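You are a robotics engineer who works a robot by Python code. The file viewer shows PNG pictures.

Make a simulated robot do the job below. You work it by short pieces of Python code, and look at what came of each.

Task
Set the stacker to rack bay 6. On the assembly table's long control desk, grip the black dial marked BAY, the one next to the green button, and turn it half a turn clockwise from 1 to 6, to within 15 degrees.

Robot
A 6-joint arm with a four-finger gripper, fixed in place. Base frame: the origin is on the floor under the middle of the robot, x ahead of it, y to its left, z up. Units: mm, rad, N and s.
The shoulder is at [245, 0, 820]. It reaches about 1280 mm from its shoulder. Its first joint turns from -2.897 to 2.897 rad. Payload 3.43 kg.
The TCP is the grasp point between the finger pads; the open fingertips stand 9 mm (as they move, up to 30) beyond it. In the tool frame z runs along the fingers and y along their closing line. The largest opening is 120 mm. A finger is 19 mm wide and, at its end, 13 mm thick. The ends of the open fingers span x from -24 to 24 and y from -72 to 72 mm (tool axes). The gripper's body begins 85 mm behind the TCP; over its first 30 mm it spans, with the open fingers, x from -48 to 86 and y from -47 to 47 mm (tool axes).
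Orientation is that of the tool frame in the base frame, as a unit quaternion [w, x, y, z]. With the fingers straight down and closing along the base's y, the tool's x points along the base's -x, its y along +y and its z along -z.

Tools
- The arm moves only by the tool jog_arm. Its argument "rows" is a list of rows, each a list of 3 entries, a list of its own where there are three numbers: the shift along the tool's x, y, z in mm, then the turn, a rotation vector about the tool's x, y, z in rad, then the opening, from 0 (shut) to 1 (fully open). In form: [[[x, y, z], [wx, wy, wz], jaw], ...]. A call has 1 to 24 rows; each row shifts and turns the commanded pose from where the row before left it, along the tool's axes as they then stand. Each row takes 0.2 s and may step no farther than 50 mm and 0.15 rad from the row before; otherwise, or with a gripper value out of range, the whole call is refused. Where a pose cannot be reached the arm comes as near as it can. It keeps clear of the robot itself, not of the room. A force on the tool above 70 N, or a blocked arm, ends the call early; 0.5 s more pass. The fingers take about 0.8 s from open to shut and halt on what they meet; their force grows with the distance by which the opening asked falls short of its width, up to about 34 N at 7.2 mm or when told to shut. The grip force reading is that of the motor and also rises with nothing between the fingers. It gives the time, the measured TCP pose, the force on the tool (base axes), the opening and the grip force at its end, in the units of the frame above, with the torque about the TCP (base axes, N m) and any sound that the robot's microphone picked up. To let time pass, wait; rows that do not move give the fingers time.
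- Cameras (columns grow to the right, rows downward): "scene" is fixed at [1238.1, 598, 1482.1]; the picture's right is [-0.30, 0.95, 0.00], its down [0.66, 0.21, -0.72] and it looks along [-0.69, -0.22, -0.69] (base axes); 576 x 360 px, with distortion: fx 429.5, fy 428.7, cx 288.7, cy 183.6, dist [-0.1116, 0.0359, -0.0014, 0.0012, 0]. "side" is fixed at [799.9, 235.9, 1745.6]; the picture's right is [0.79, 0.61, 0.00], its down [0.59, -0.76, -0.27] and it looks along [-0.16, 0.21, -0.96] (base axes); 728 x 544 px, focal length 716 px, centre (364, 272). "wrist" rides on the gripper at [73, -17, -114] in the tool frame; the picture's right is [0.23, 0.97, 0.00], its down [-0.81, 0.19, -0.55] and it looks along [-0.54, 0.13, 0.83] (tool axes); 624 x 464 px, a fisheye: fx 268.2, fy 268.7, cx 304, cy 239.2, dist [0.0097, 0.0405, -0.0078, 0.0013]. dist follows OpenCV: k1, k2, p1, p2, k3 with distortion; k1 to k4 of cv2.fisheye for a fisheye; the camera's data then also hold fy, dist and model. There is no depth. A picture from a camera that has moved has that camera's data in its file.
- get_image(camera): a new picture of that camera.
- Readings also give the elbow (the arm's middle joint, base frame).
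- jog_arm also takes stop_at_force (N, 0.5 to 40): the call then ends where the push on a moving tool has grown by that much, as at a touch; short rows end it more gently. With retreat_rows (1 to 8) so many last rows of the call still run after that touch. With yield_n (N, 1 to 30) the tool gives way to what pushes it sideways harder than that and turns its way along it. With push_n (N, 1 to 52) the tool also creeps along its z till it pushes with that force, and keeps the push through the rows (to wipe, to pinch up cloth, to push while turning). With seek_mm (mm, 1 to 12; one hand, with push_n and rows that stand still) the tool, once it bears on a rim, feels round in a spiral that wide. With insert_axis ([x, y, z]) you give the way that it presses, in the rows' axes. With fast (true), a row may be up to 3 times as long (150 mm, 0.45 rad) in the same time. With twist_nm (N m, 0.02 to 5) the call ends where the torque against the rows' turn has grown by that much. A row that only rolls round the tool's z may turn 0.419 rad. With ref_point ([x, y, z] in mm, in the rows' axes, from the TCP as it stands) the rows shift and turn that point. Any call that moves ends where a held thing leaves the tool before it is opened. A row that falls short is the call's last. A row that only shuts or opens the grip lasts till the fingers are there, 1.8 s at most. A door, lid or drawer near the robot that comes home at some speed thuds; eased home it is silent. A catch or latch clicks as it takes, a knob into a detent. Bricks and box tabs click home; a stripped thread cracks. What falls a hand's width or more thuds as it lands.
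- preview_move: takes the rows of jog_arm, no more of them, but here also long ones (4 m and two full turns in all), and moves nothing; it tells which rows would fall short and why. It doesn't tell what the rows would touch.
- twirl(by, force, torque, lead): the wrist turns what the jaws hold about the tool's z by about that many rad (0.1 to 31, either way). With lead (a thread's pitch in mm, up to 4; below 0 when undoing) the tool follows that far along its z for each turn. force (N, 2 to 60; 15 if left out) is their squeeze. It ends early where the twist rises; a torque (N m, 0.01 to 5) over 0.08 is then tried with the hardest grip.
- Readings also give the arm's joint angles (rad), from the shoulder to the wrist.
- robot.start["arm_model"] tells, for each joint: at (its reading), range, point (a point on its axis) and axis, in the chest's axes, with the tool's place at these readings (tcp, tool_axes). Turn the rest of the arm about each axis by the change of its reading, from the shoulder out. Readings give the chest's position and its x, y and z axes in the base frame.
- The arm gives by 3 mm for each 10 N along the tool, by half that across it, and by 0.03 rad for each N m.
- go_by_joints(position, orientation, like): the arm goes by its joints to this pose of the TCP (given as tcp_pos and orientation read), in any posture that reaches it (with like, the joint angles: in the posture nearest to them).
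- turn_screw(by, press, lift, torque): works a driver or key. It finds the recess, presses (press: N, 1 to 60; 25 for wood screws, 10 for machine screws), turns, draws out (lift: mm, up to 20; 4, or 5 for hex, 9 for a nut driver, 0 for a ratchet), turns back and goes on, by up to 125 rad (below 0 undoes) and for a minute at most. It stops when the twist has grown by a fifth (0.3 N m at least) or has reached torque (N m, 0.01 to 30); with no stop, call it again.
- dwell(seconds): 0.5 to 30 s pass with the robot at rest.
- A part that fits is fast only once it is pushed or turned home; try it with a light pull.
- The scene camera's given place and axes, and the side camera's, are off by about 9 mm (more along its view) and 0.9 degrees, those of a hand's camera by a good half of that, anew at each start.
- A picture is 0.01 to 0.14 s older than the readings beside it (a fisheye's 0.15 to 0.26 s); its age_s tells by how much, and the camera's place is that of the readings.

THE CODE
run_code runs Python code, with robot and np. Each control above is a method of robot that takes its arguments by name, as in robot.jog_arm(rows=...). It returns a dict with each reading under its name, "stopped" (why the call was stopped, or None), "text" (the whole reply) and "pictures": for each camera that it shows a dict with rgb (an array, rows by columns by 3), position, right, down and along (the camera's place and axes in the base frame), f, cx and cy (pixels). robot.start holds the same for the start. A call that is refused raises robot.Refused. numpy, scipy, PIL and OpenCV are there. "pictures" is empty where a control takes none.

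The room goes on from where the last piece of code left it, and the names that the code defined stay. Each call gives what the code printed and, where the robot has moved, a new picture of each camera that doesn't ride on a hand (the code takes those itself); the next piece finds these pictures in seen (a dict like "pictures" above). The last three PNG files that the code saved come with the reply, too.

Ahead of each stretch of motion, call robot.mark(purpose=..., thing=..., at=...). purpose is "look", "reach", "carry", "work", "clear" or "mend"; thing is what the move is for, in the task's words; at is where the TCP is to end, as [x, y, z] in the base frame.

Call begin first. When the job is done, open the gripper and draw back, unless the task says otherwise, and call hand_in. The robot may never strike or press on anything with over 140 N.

Request:
begin()

```text
The code runs in /workdir/runs/start0.
time: 0.0
tcp_pos: [543.5, 114.1, 1070.4]
orientation: [0.0, -0.001, 1.0, 0.001]
contact_force: [0.3, 0.3, 0.2]
wrist_torque: [-0.02, -0.01, -0.01]
grip_width: 119.6
grip_force: 0.0
joint angles: [-0.384, -0.485, 0.0, 1.431, -0.003, 1.557, 0.384]
elbow: [29.3, -89.2, 1262.4]
chest position: [254.9, -0.0, 816.7]
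chest axes: [[0.9999, 0.0004, -0.0132], [-0.0004, 1.0, 0.0], [0.0132, 0.0, 0.9999]]
at 0 s; pictures: scene, side
```

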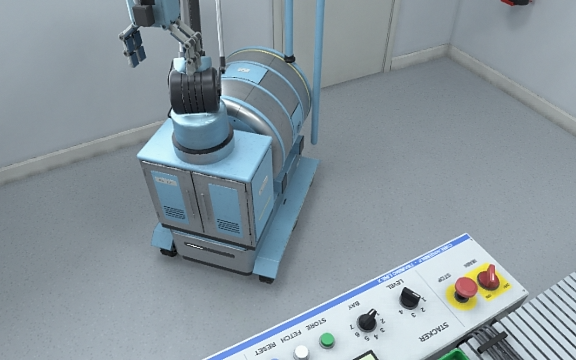

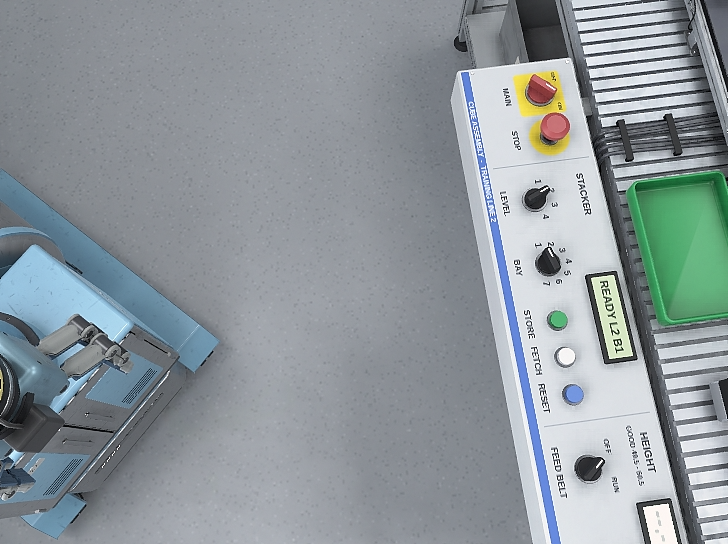

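```python
import cv2, json
from PIL import Image
s=robot.start
print(s.keys())
print(s['text'])
print(s['arm_model'])
for k,p in s['pictures'].items():
    print(k,{a:b for a,b in p.items() if a!='rgb'})
P=s['pictures']
def crop(img,x0,y0,x1,y1,sc,name):
    c=img[y0:y1,x0:x1]
    c=cv2.resize(c,None,fx=sc,fy=sc,interpolation=cv2.INTER_CUBIC)
    Image.fromarray(c).save(name)
crop(P['side']['rgb'],490,170,610,340,7,'side_c.png')
crop(P['scene']['rgb'],290,270,440,360,7,'scene_c.png')
w=robot.get_image(camera='wrist')
print(w.keys())
pw=w['pictures']['wrist']
print({a:b for a,b in pw.items() if a!='rgb'})
Image.fromarray(pw['rgb']).save('wrist.png')
```

```text
dict_keys(['stopped', 'text', 'time', 'tcp_pos', 'orientation', 'contact_force', 'wrist_torque', 'grip_width', 'grip_force', 'joint angles', 'elbow', 'chest position', 'chest axes', 'pictures', 'arm_model'])
time: 0.0
tcp_pos: [543.5, 114.1, 1070.4]
orientation: [0.0, -0.001, 1.0, 0.001]
contact_force: [0.3, 0.3, 0.2]
wrist_torque: [-0.02, -0.01, -0.01]
grip_width: 119.6
grip_force: 0.0
joint angles: [-0.384, -0.485, 0.0, 1.431, -0.003, 1.557, 0.384]
elbow: [29.3, -89.2, 1262.4]
chest position: [254.9, -0.0, 816.7]
chest axes: [[0.9999, 0.0004, -0.0132], [-0.0004, 1.0, 0.0], [0.0132, 0.0, 0.9999]]
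{'at': [-0.3845, -0.48607, 0.0, 1.43047, -0.00384, 1.55718, 0.3838], 'range': [[-2.86234, 2.86234], [-0.90757, 1.46608], [0.0, 0.0], [0.48869, 2.9147], [-2.86234, 2.86234], [-2.00713, 2.00713], [-3.00197, 3.00197]], 'point': [[-8.7, 0.0, -156.6], [-10.9, 0.0, 3.4], [-77.3, -26.2, 134.7], [-232.4, -87.3, 441.0], [172.3, 76.8, 508.2], [264.9, 114.3, 509.4], [266.7, 114.4, 444.4]], 'axis': [[0.0132, 0.0, -0.9999], [0.0, 0.0, 0.0], [0.0, 0.0, 0.0], [0.0, 0.0, 0.0], [0.9269, 0.3751, 0.0123], [-0.375, 0.927, -0.0087], [0.0273, 0.0016, -0.9996]], 'slides': [False, False, False, False, False, False, False], 'tcp': [271.6, 114.7, 266.5], 'tool_axes': [[-0.9996, -0.0007, -0.0273], [-0.0007, 1.0, 0.0016], [0.0273, 0.0016, -0.9996]]}
scene {'position': array([1238.1,  598. , 1482.1]), 'right': array([-0.3049,  0.9524,  0.    ]), 'down': array([ 0.6597,  0.2112, -0.7213]), 'along': array([-0.6869, -0.2199, -0.6927]), 'f': 429.5, 'cx': 288.7, 'cy': 183.6, 'fy': 428.7, 'dist': array([-0.1116,  0.0359, -0.0014,  0.0012,  0.    ]), 'model': 'radial', 'age_s': 0.07}
wrist {'position': array([ 472.2,   97.2, 1186.5]), 'right': array([-0.23  ,  0.9732,  0.0029]), 'down': array([0.8108, 0.19  , 0.5536]), 'along': array([ 0.5381,  0.1297, -0.8328]), 'f': 268.2, 'cx': 304.0, 'cy': 239.2, 'fy': 268.7, 'dist': array([ 0.0097,  0.0405, -0.0078,  0.0013]), 'model': 'fisheye', 'age_s': 0.208}
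side {'position': array([ 799.9,  235.9, 1745.6]), 'right': array([0.793 , 0.6093, 0.    ]), 'down': array([ 0.5866, -0.7635, -0.27  ]), 'along': array([-0.1645,  0.2141, -0.9629]), 'f': 716.1, 'cx': 364.0, 'cy': 272.0, 'age_s': 0.083}
dict_keys(['stopped', 'text', 'taken', 'pictures'])
{'position': array([ 472.2,   97.2, 1186.5]), 'right': array([-0.23  ,  0.9732,  0.0029]), 'down': array([0.8108, 0.19  , 0.5536]), 'along': array([ 0.5381,  0.1297, -0.8328]), 'f': 268.2, 'cx': 304.0, 'cy': 239.2, 'fy': 268.7, 'dist': array([ 0.0097,  0.0405, -0.0078,  0.0013]), 'model': 'fisheye', 'age_s': 0.208}
at 0 s; pictures: side_c.png, scene_c.png, wrist.png
```

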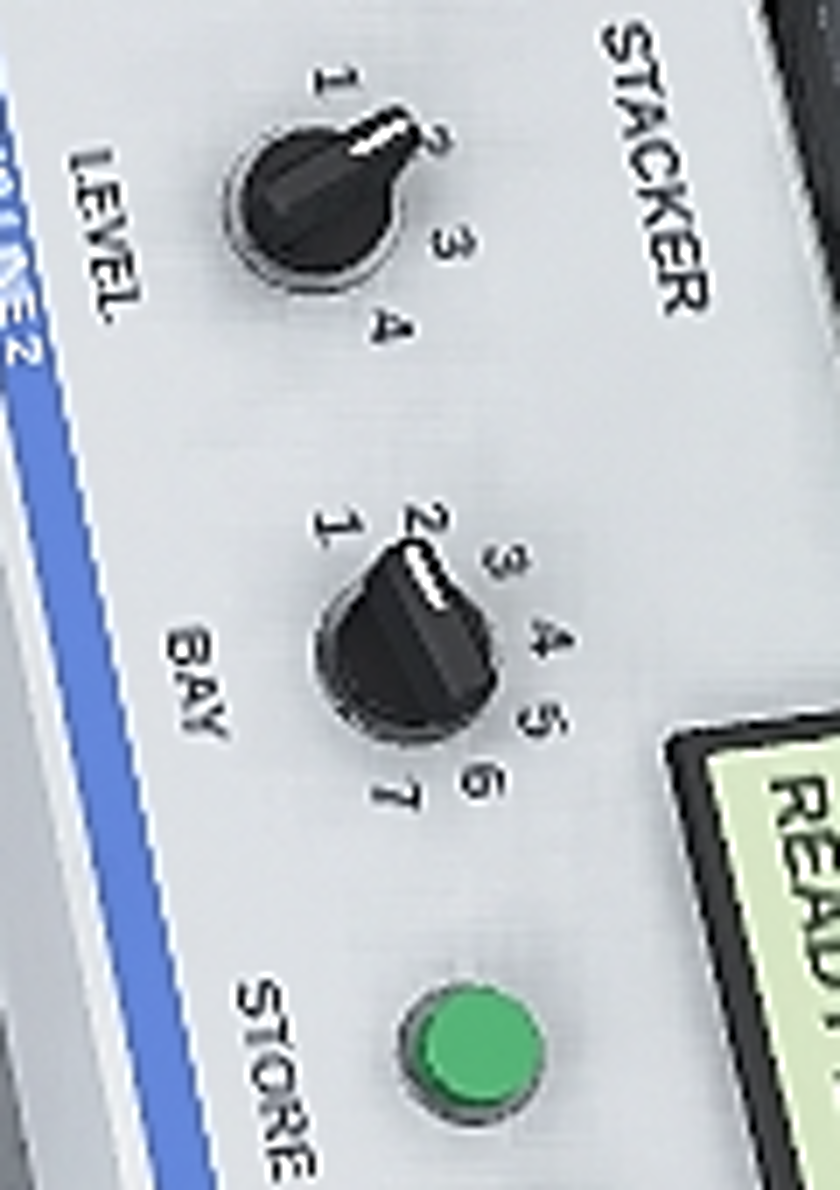

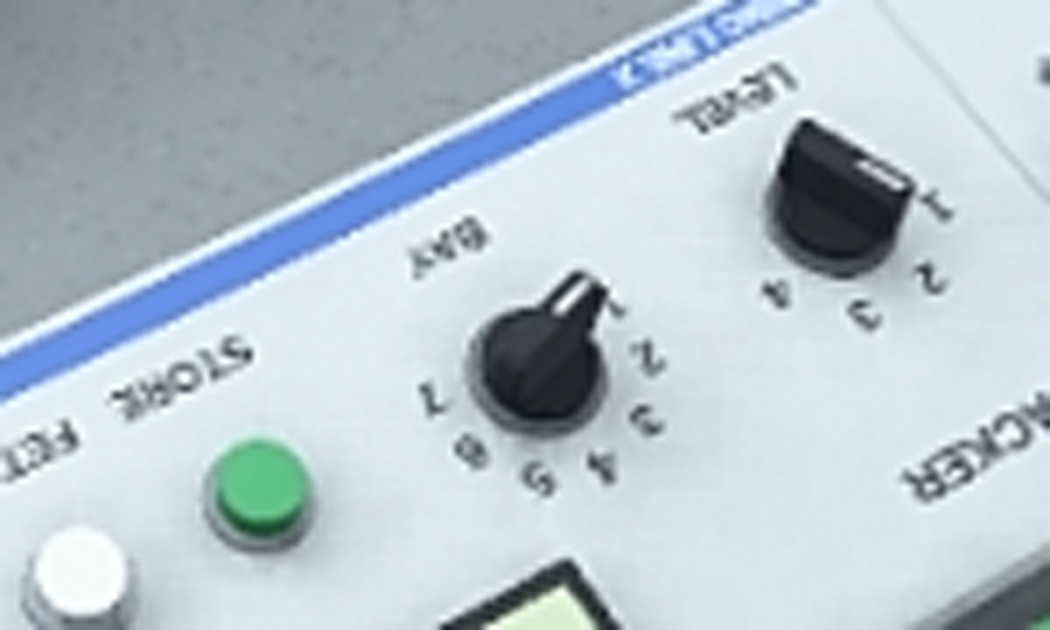

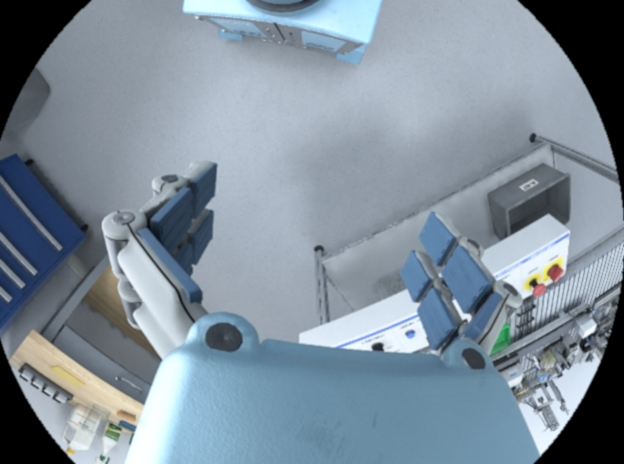

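```python
from scipy.spatial.transform import Rotation as Rot
np.set_printoptions(precision=3,suppress=True)
def ray(p,uv):
    K=np.array([[p['f'],0,p['cx']],[0,p.get('fy',p['f']),p['cy']],[0,0,1]],float)
    pt=np.array(uv,float).reshape(1,1,2)
    m=p.get('model')
    if m=='fisheye': n=cv2.fisheye.undistortPoints(pt,K,np.array(p['dist'],float)).ravel()
    elif m=='radial': n=cv2.undistortPoints(pt,K,np.array(p['dist'],float)).ravel()
    else: n=np.array([(uv[0]-p['cx'])/p['f'],(uv[1]-p['cy'])/p['f']])
    d=n[0]*np.array(p['right'])+n[1]*np.array(p['down'])+np.array(p['along'])
    return np.array(p['position'],float),d/np.linalg.norm(d)
def proj(p,X):
    X=np.atleast_2d(X).astype(float)
    R=np.array([p['right'],p['down'],p['along']])
    c=(X-p['position'])@R.T
    K=np.array([[p['f'],0,p['cx']],[0,p.get('fy',p['f']),p['cy']],[0,0,1]],float)
    m=p.get('model')
    if m=='fisheye': return cv2.fisheye.projectPoints(c.reshape(-1,1,3),np.zeros(3),np.zeros(3),K,np.array(p['dist'],float))[0].reshape(-1,2)
    return cv2.projectPoints(c.reshape(-1,1,3),np.zeros(3),np.zeros(3),K,np.array(p.get('dist',np.zeros(5)),float))[0].reshape(-1,2)
def tri(rs):
    A=np.zeros((3,3));b=np.zeros(3)
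    for o,d in rs:
        M=np.eye(3)-np.outer(d,d);A+=M;b+=M@o
    X=np.linalg.solve(A,b)
    return X,[np.linalg.norm(np.cross(X-o,d)) for o,d in rs]
un=lambda uv,o,sc:(np.array(uv)+.5)/sc-.5+np.array(o)
F={'green':((480,1045),(261,478)),'b1':((338,527),(612,305)),'b2':((427,518),(648,358)),'b3':((505,562),(647,421)),'b4':((553,638),(602,468)),'b5':((542,720),(538,480)),'b6':((483,781),(471,453)),'b7':((397,797),(432,400)),
'l1':((336,79),(936,207)),'l2':((435,143),(931,279)),'l3':((453,243),(865,316)),'l4':((392,327),(776,295)),'BAY':((197,683),(447,247)),'LEVEL':((105,235),(735,100)),'STORE':((275,1080),(180,380)),'bptr':((426,577),(571,294)),'lptr':((380,137),(881,175))}
X={}
for k,(a,b) in F.items():
    X[k],e=tri([ray(P['side'],un(a,(490,170),7)),ray(P['scene'],un(b,(290,270),7))])
    print(k,X[k],np.round(e,1))
pl=np.array([X[k] for k in X if k not in('green','bptr','lptr')])
c=pl.mean(0);u,sv,vt=np.linalg.svd(pl-c);print(c,sv,vt)
crop(P['side']['rgb'],440,40,640,240,5,'side_c.png')
crop(P['scene']['rgb'],390,220,560,360,6,'scene_c.png')
crop(pw['rgb'],290,190,590,380,4,'wrist.png')
```

```text
green [888.829 558.261 779.127] [2.5 2.5]
b1 [807.333 634.618 766.983] [3.1 3.1]
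b2 [820.781 646.446 768.571] [3.3 3.3]
b3 [838.491 648.943 767.766] [2.9 2.9]
b4 [855.284 640.367 769.18 ] [3.3 3.3]
b5 [862.945 625.185 768.208] [3.1 3.1]
b6 [860.533 607.368 767.98 ] [3. 3.]
b7 [848.578 594.538 767.09 ] [2.8 2.8]
l1 [752.206 715.212 768.019] [3.9 3.9]
l2 [776.48  715.453 769.771] [3.4 3.4]
l3 [791.771 699.86  768.307] [3.4 3.4]
l4 [792.166 676.433 768.357] [3.6 3.6]
BAY [803.294 589.218 767.55 ] [3.2 3.2]
LEVEL [733.594 657.236 767.605] [3.7 3.7]
STORE [861.937 531.185 766.578] [3.2 3.2]
bptr [826.831 622.77  799.955] [3.4 3.4]
lptr [767.787 695.047 799.035] [3.6 3.6]
[814.671 641.576 767.997] [220.95   94.079   1.941] [[ 0.6   -0.8   -0.007]
 [ 0.8    0.599  0.019]
 [-0.01  -0.017  1.   ]]
at 0 s; pictures: side_c.png, scene_c.png, wrist.png
```

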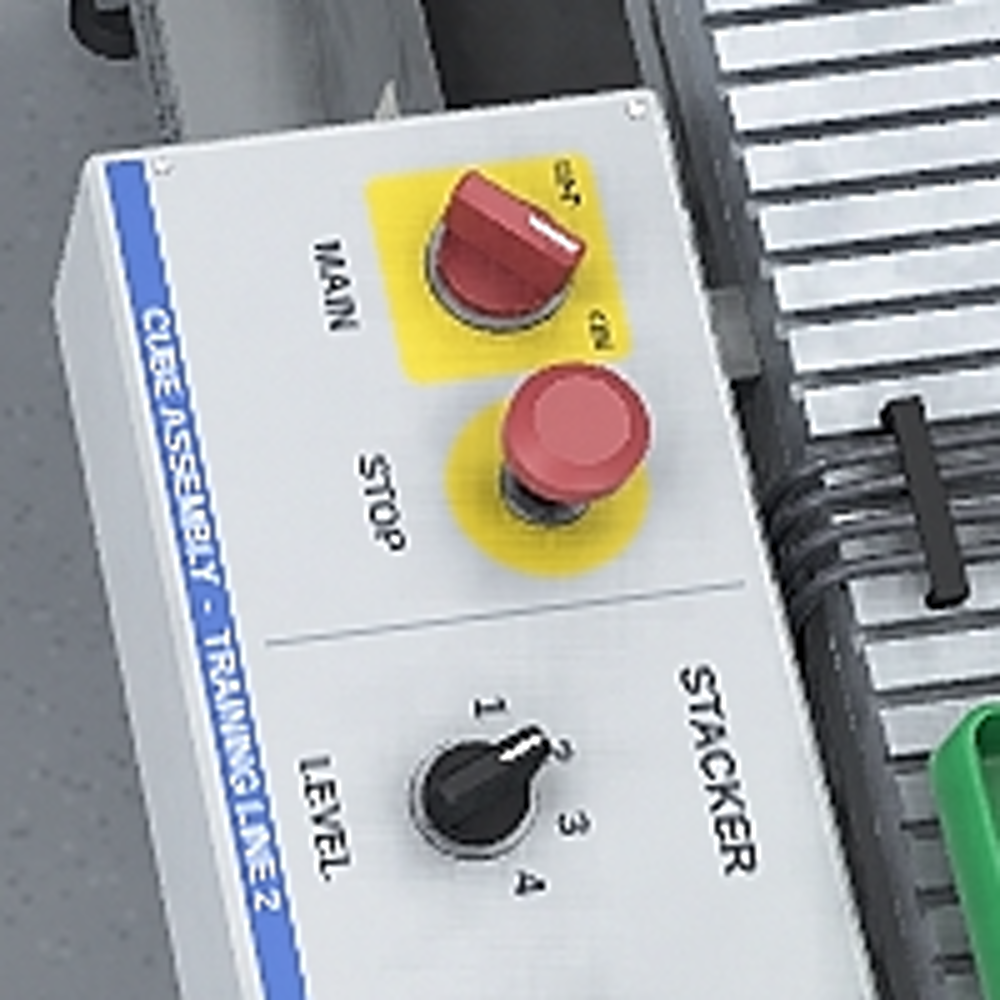

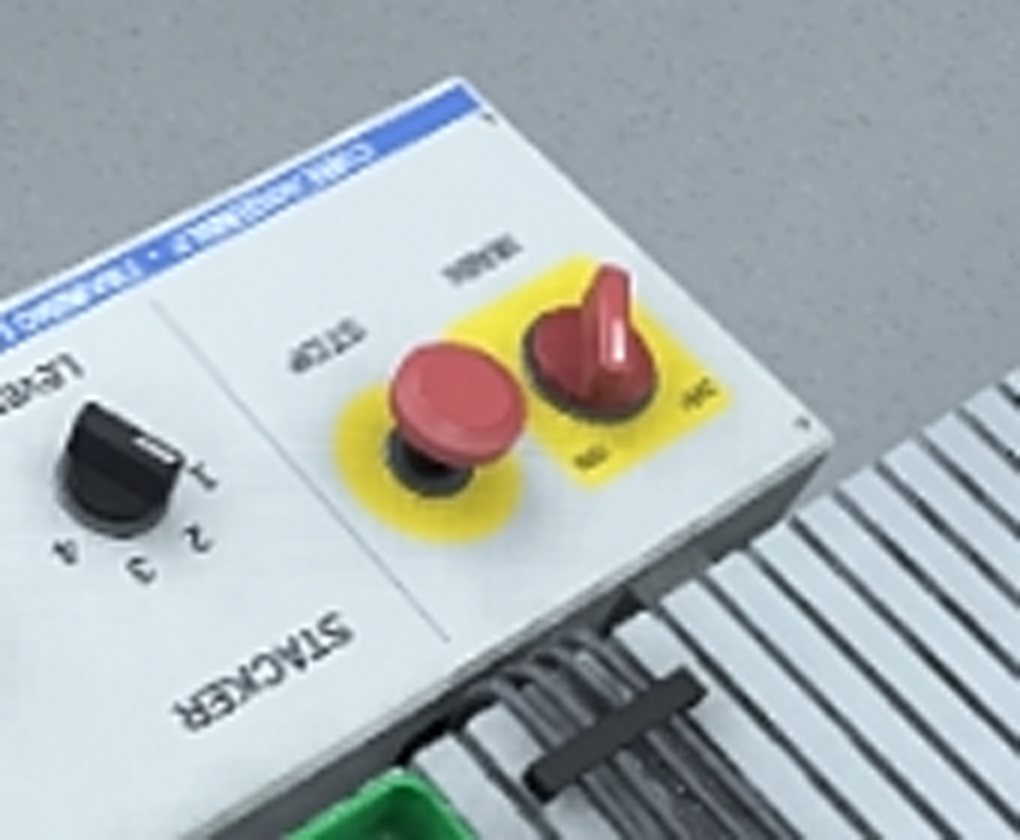

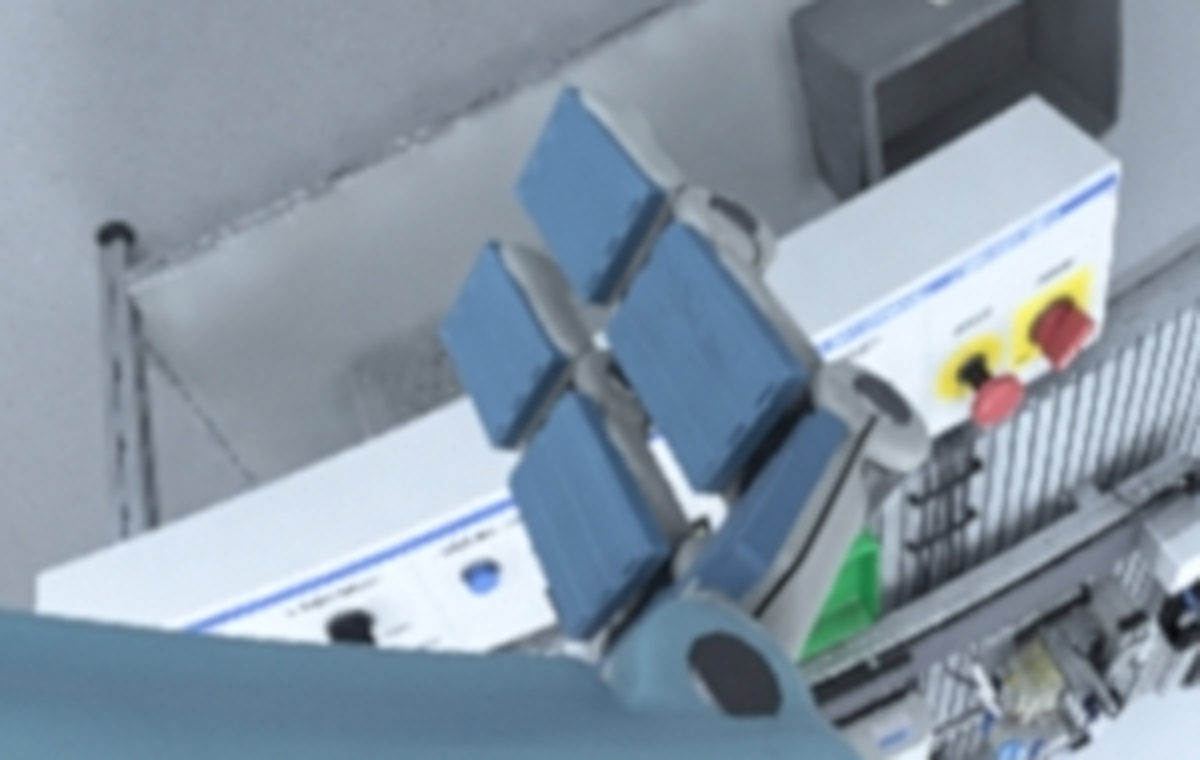

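```python
def Rq(q): return Rot.from_quat([q[1],q[2],q[3],q[0]])
def Rdown(a):  # tool x at base angle a, z straight down
    x=np.array([np.cos(a),np.sin(a),0]);z=np.array([0,0,-1.]);return Rot.from_matrix(np.array([x,np.cross(z,x),z]).T)
def prof(n,r=3):
    v=np.minimum(1,np.minimum(np.arange(1,n+1),np.arange(n,0,-1))/(r+1));return np.cumsum(v)/v.sum()
def mkrows(p0,R0,poses):
    rows=[];p=np.array(p0,float);R=R0
    for p1,R1,j in poses:
        rows.append([R.inv().apply(np.array(p1)-p).tolist(),(R.inv()*R1).as_rotvec().tolist(),float(j)]);p=np.array(p1);R=R1
    return rows
def line(p0,R0,j0,p1,R1,j1,n,r=3):
    rv=(R0.inv()*R1).as_rotvec()
    return [(np.array(p0)+(np.array(p1)-np.array(p0))*t,R0*Rot.from_rotvec(rv*t),j0+(j1-j0)*t) for t in prof(n,r)]
D=np.array([X['b%d'%i] for i in range(1,8)])
from scipy.optimize import least_squares
f=lambda q:(np.c_[q[0]+q[2]*np.cos(q[3]-np.radians(36)*np.arange(7)),q[1]+q[2]*np.sin(q[3]-np.radians(36)*np.arange(7))]-D[:,:2]).ravel()
r=least_squares(f,[834,621,30,2.67]);print(r.x,np.degrees(r.x[3]),r.fun)
C0=r.x[:2];a0=r.x[3]-np.pi
p0=np.array(s['tcp_pos']);R0=Rq(s['orientation'])
p1=np.array([*C0,885.]);R1=Rdown(a0)
rows=mkrows(p0,R0,line(p0,R0,1,p1,R1,0.4,22,3))
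print(max(np.linalg.norm(q[0]) for q in rows),max(np.linalg.norm(q[1]) for q in rows),(R0.inv()*R1).as_rotvec())
print(robot.preview_move(rows=rows+[[[0,0,75],[0,0,0],0.4],[[0,0,0],[0,0,3.14],0.4]])['text'])
T=np.array([[x,y,9] for x in(-24,-5,5,24) for y in(-60,60)])
print(proj(pw,p0+R0.apply(T)))
```

```text
[834.258 620.413  29.363   2.674] 153.23006753376268 [ 0.709 -0.979  0.041  0.076  0.244  0.49  -0.346  0.892  0.296 -0.063
 -0.059 -0.181 -0.885 -0.234]
32.24155067930715 0.14065102269457327 [ 0.001  0.003 -2.672]
every row is in reach
[[195.297 238.977]
 [386.367 274.633]
 [195.588 210.994]
 [398.568 251.162]
 [196.08  194.778]
 [405.335 237.628]
 [197.853 161.168]
 [418.702 209.692]]
at 0 s; pictures: scene, side
```

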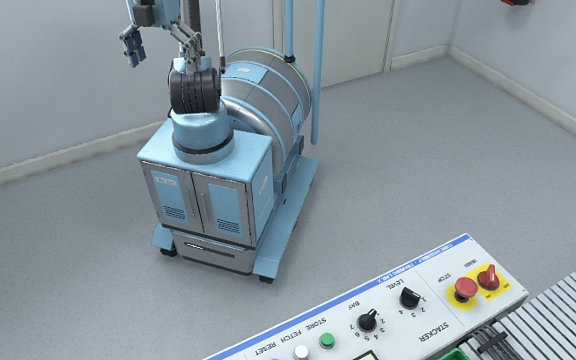

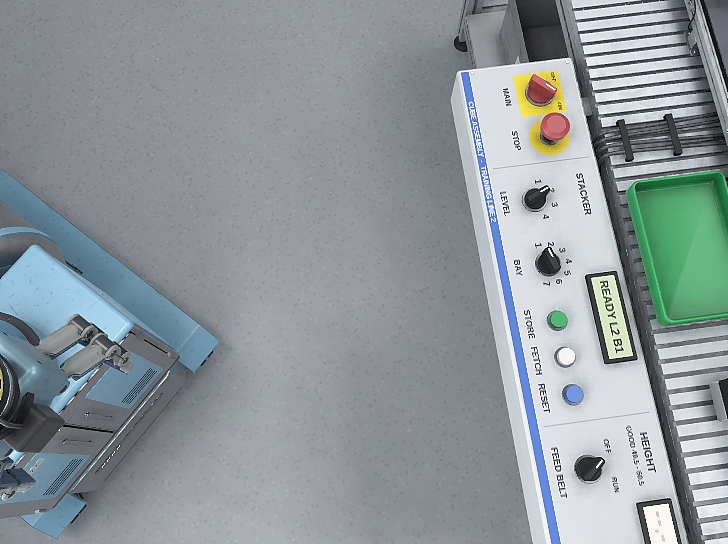

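```python
robot.mark(purpose='reach',thing='black dial marked BAY',at=[float(C0[0]),float(C0[1]),812.])
r1=robot.jog_arm(rows=rows);print(r1['text'])
cmd_p,cmd_R=p1,R1
w1=robot.get_image(camera='wrist')['pictures']['wrist']
print({a:b for a,b in w1.items() if a!='rgb'})
crop(w1['rgb'],0,0,624,464,2,'wrist.png')
crop(w1['rgb'],220,90,440,290,5,'wrist_c.png')
```

```text
time: 5.5
tcp_pos: [834.5, 620.8, 885.9]
orientation: [0.001, 0.972, -0.234, -0.001]
contact_force: [0.6, -0.2, 0.2]
wrist_torque: [-0.01, -0.03, -0.01]
grip_width: 47.6
grip_force: 0.1
joint angles: [-0.822, 0.67, 0.0, 1.728, -0.009, 1.564, -1.845]
elbow: [455.7, 227.0, 1212.0]
joints allow a turn about the tool's z of: [4.712, -1.047]
chest position: [254.8, 0.1, 816.6]
chest axes: [[0.9999, 0.0003, -0.0134], [-0.0003, 1.0, -0.0001], [0.0134, 0.0001, 0.9999]]
{'position': array([ 908.1,  602.5, 1001.6]), 'right': array([-0.238, -0.971,  0.002]), 'down': array([-0.809,  0.199,  0.553]), 'along': array([-0.537,  0.13 , -0.833]), 'f': 268.2, 'cx': 304.0, 'cy': 239.2, 'fy': 268.7, 'dist': array([ 0.01 ,  0.041, -0.008,  0.001]), 'model': 'fisheye', 'age_s': 0.213}
at 5 s; pictures: scene, side, wrist.png, wrist_c.png
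```

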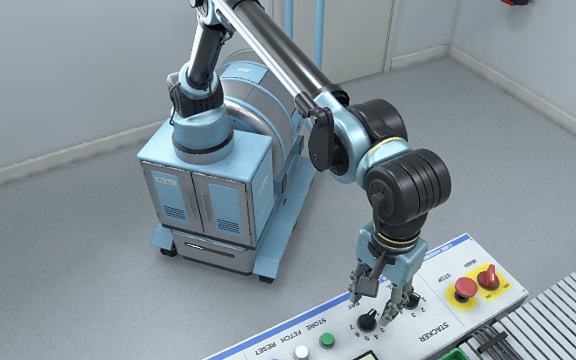

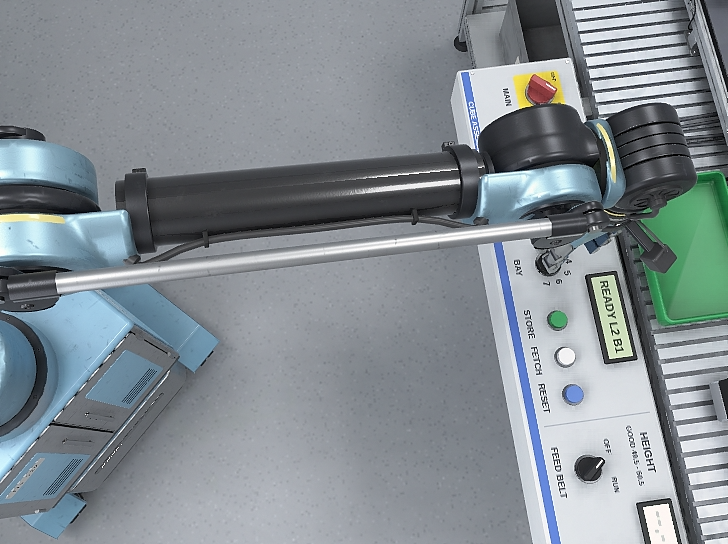

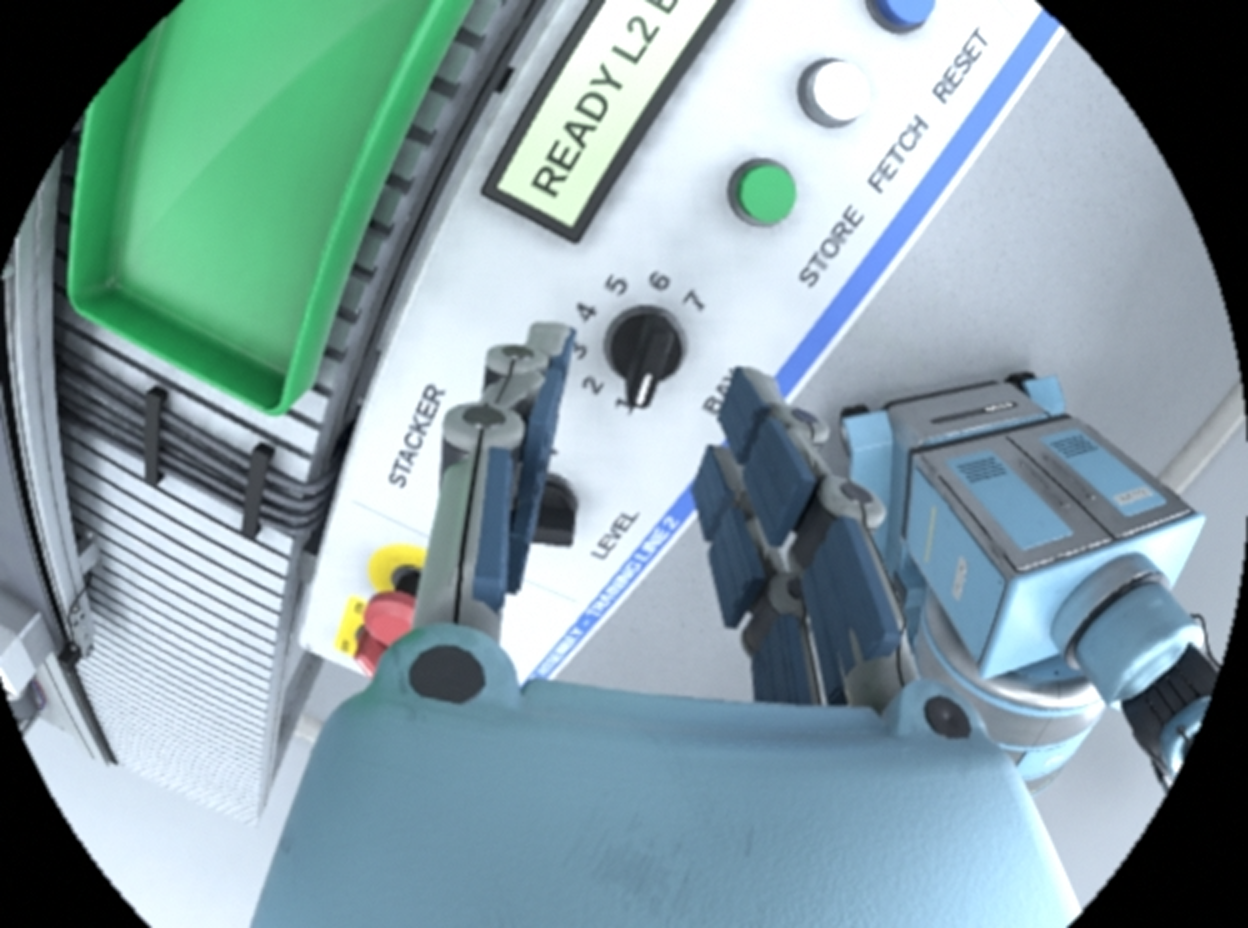

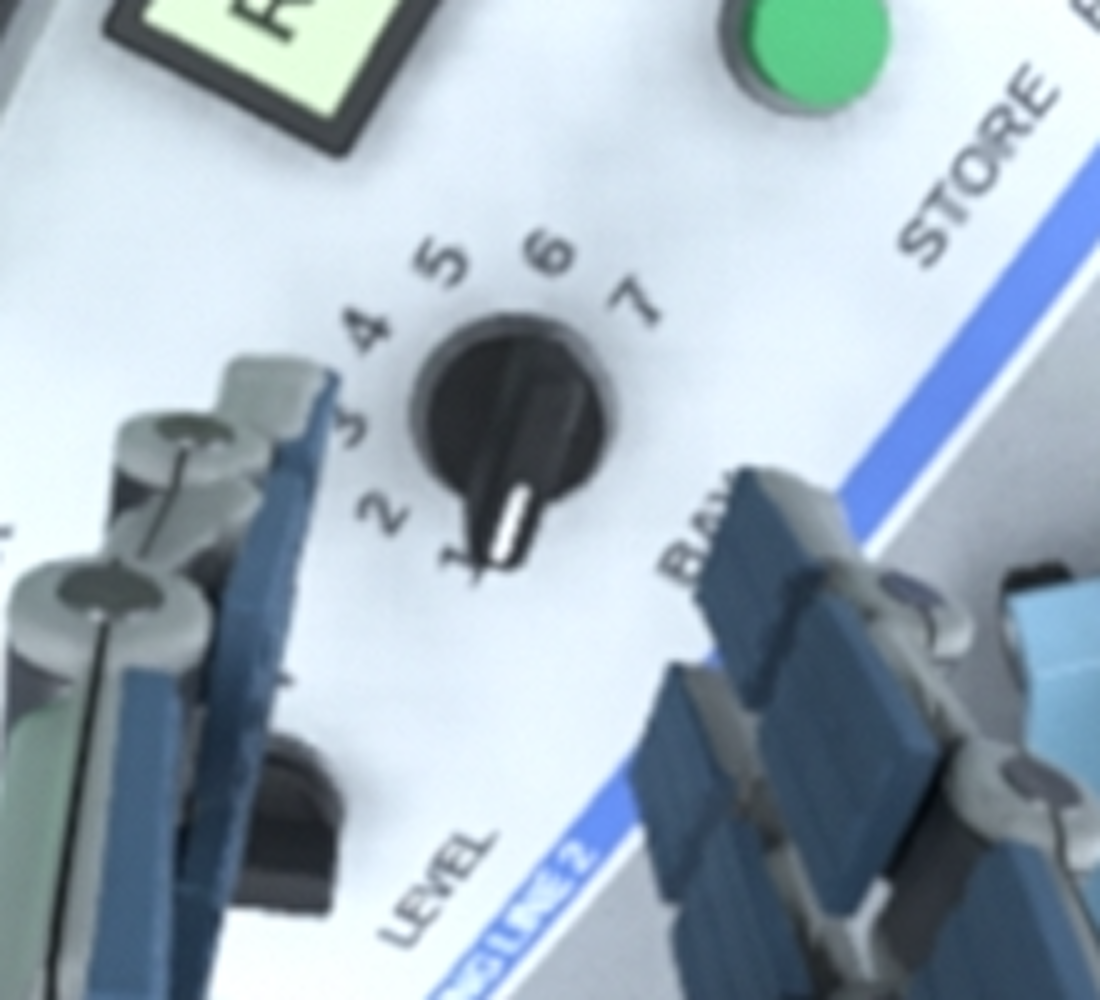

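```python
S1={k:dict(v) for k,v in seen.items()}
def zoom(img,x0,y0,x1,y1,sc,g=1.0):
    c=cv2.resize(img[y0:y1,x0:x1],None,fx=sc,fy=sc,interpolation=cv2.INTER_CUBIC)
    return (255*(c/255.)**g).astype(np.uint8)
Image.fromarray(np.hstack([zoom(pw['rgb'],170,150,240,270,8,.8),zoom(pw['rgb'],390,195,460,315,8,.8)])).save('a.png')
Image.fromarray(zoom(S1['scene']['rgb'],335,270,425,345,12,.7)).save('b.png')
Image.fromarray(zoom(w1['rgb'],230,0,510,160,4)).save('c.png')
```

```text
at 5 s; pictures: a.png, b.png, c.png
```

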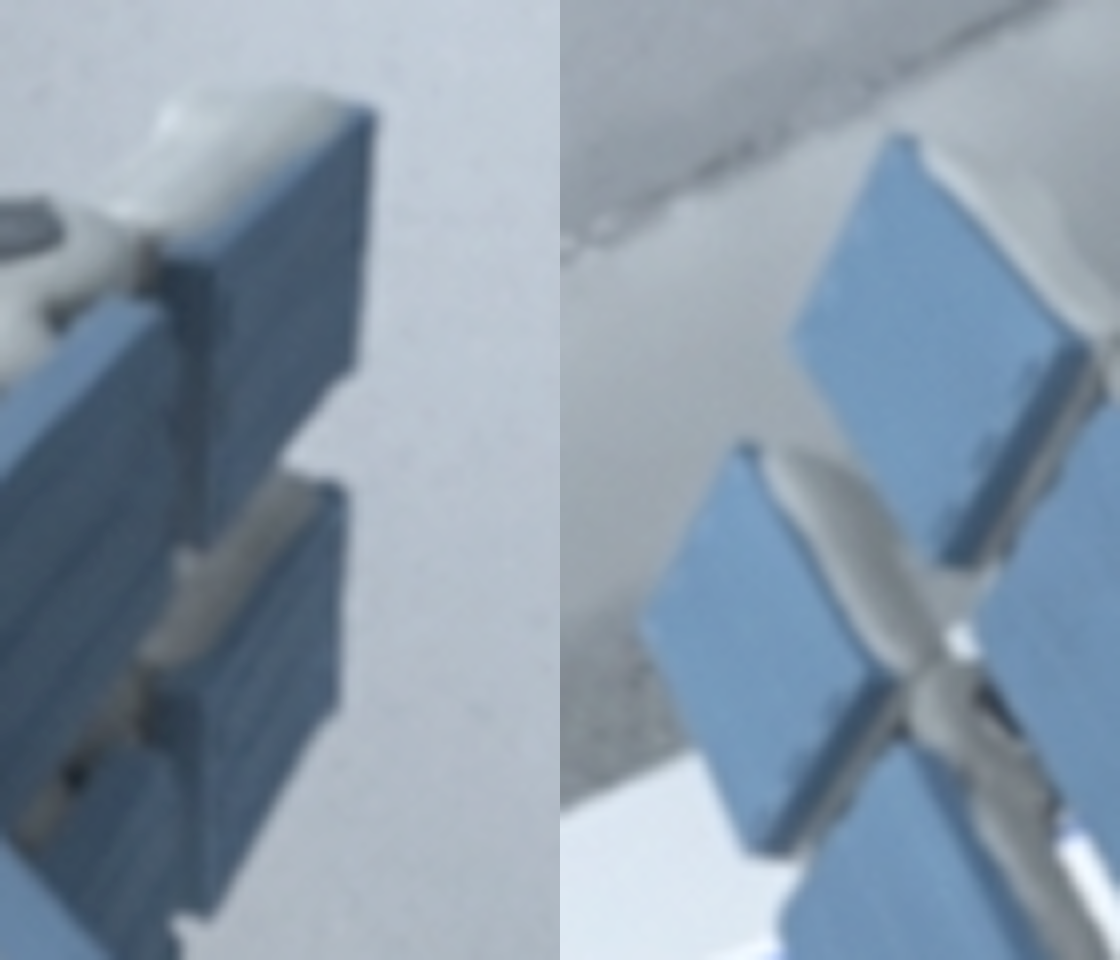

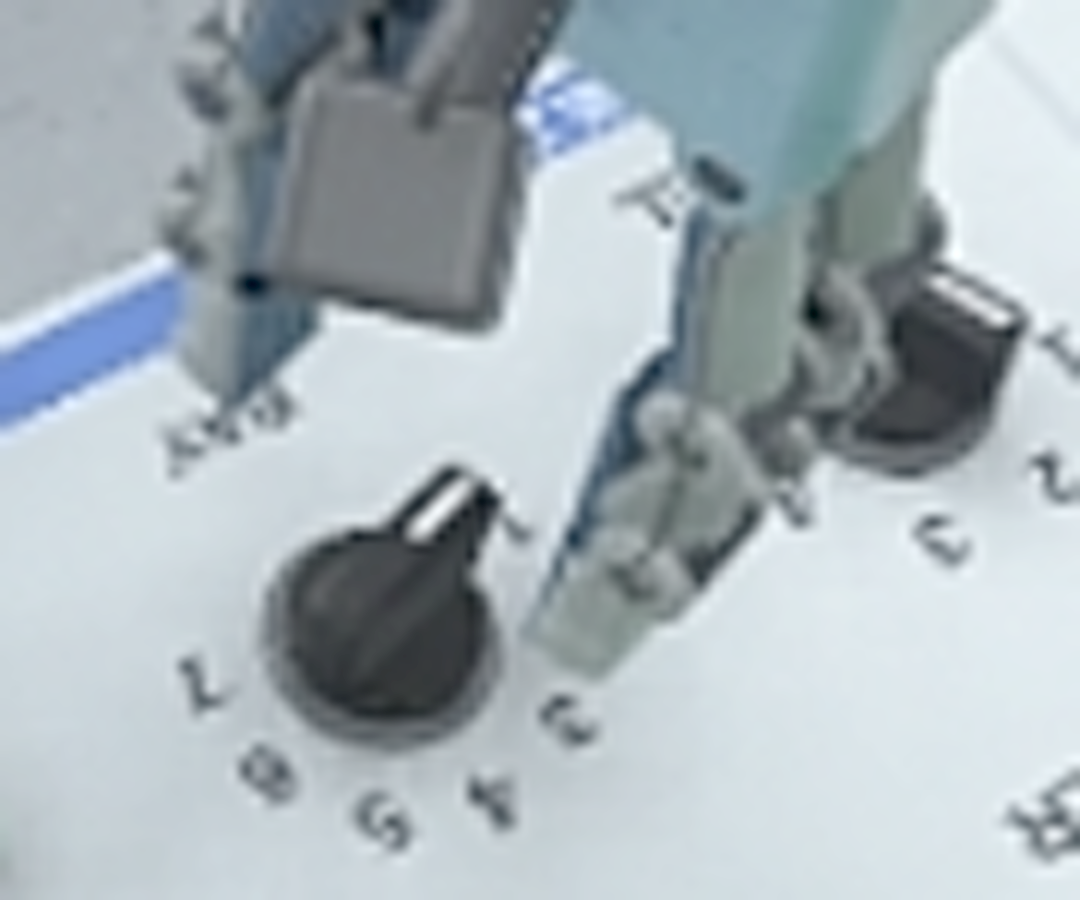

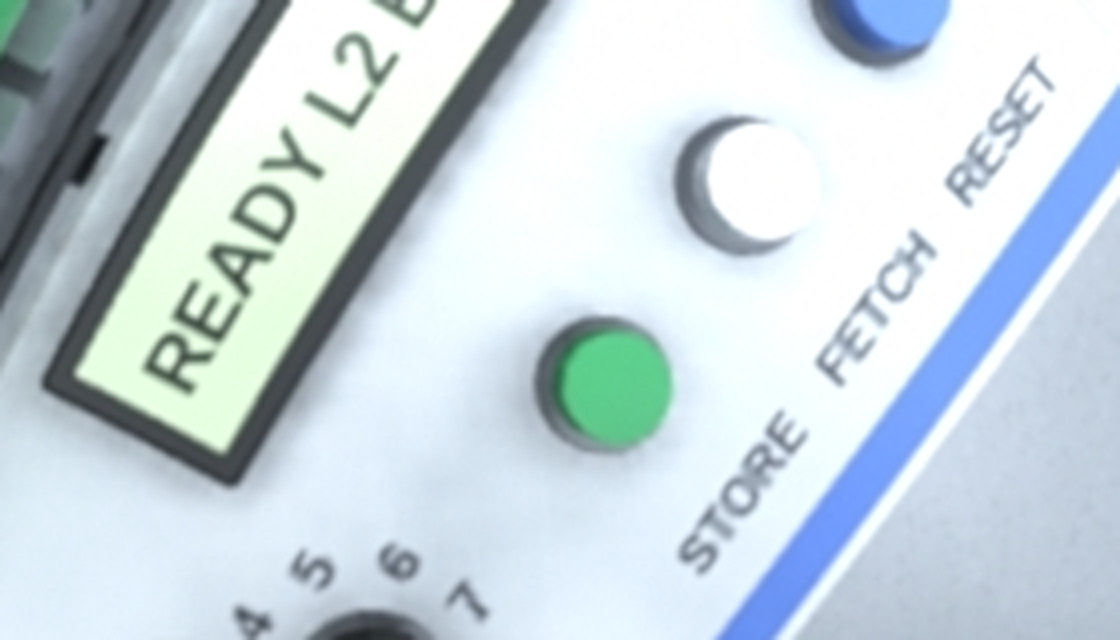

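```python
Image.fromarray(zoom(P['side']['rgb'],510,260,650,420,7)).save('a2.png')
Image.fromarray(zoom(w1['rgb'],290,130,360,215,13,.55)).save('b2.png')
Image.fromarray(np.hstack([zoom(P['side']['rgb'],60,300,150,390,7,.8),zoom(P['scene']['rgb'],115,0,205,90,7,.8)])).save('c2.png')
```

```text
at 5 s; pictures: a2.png, b2.png, c2.png
```

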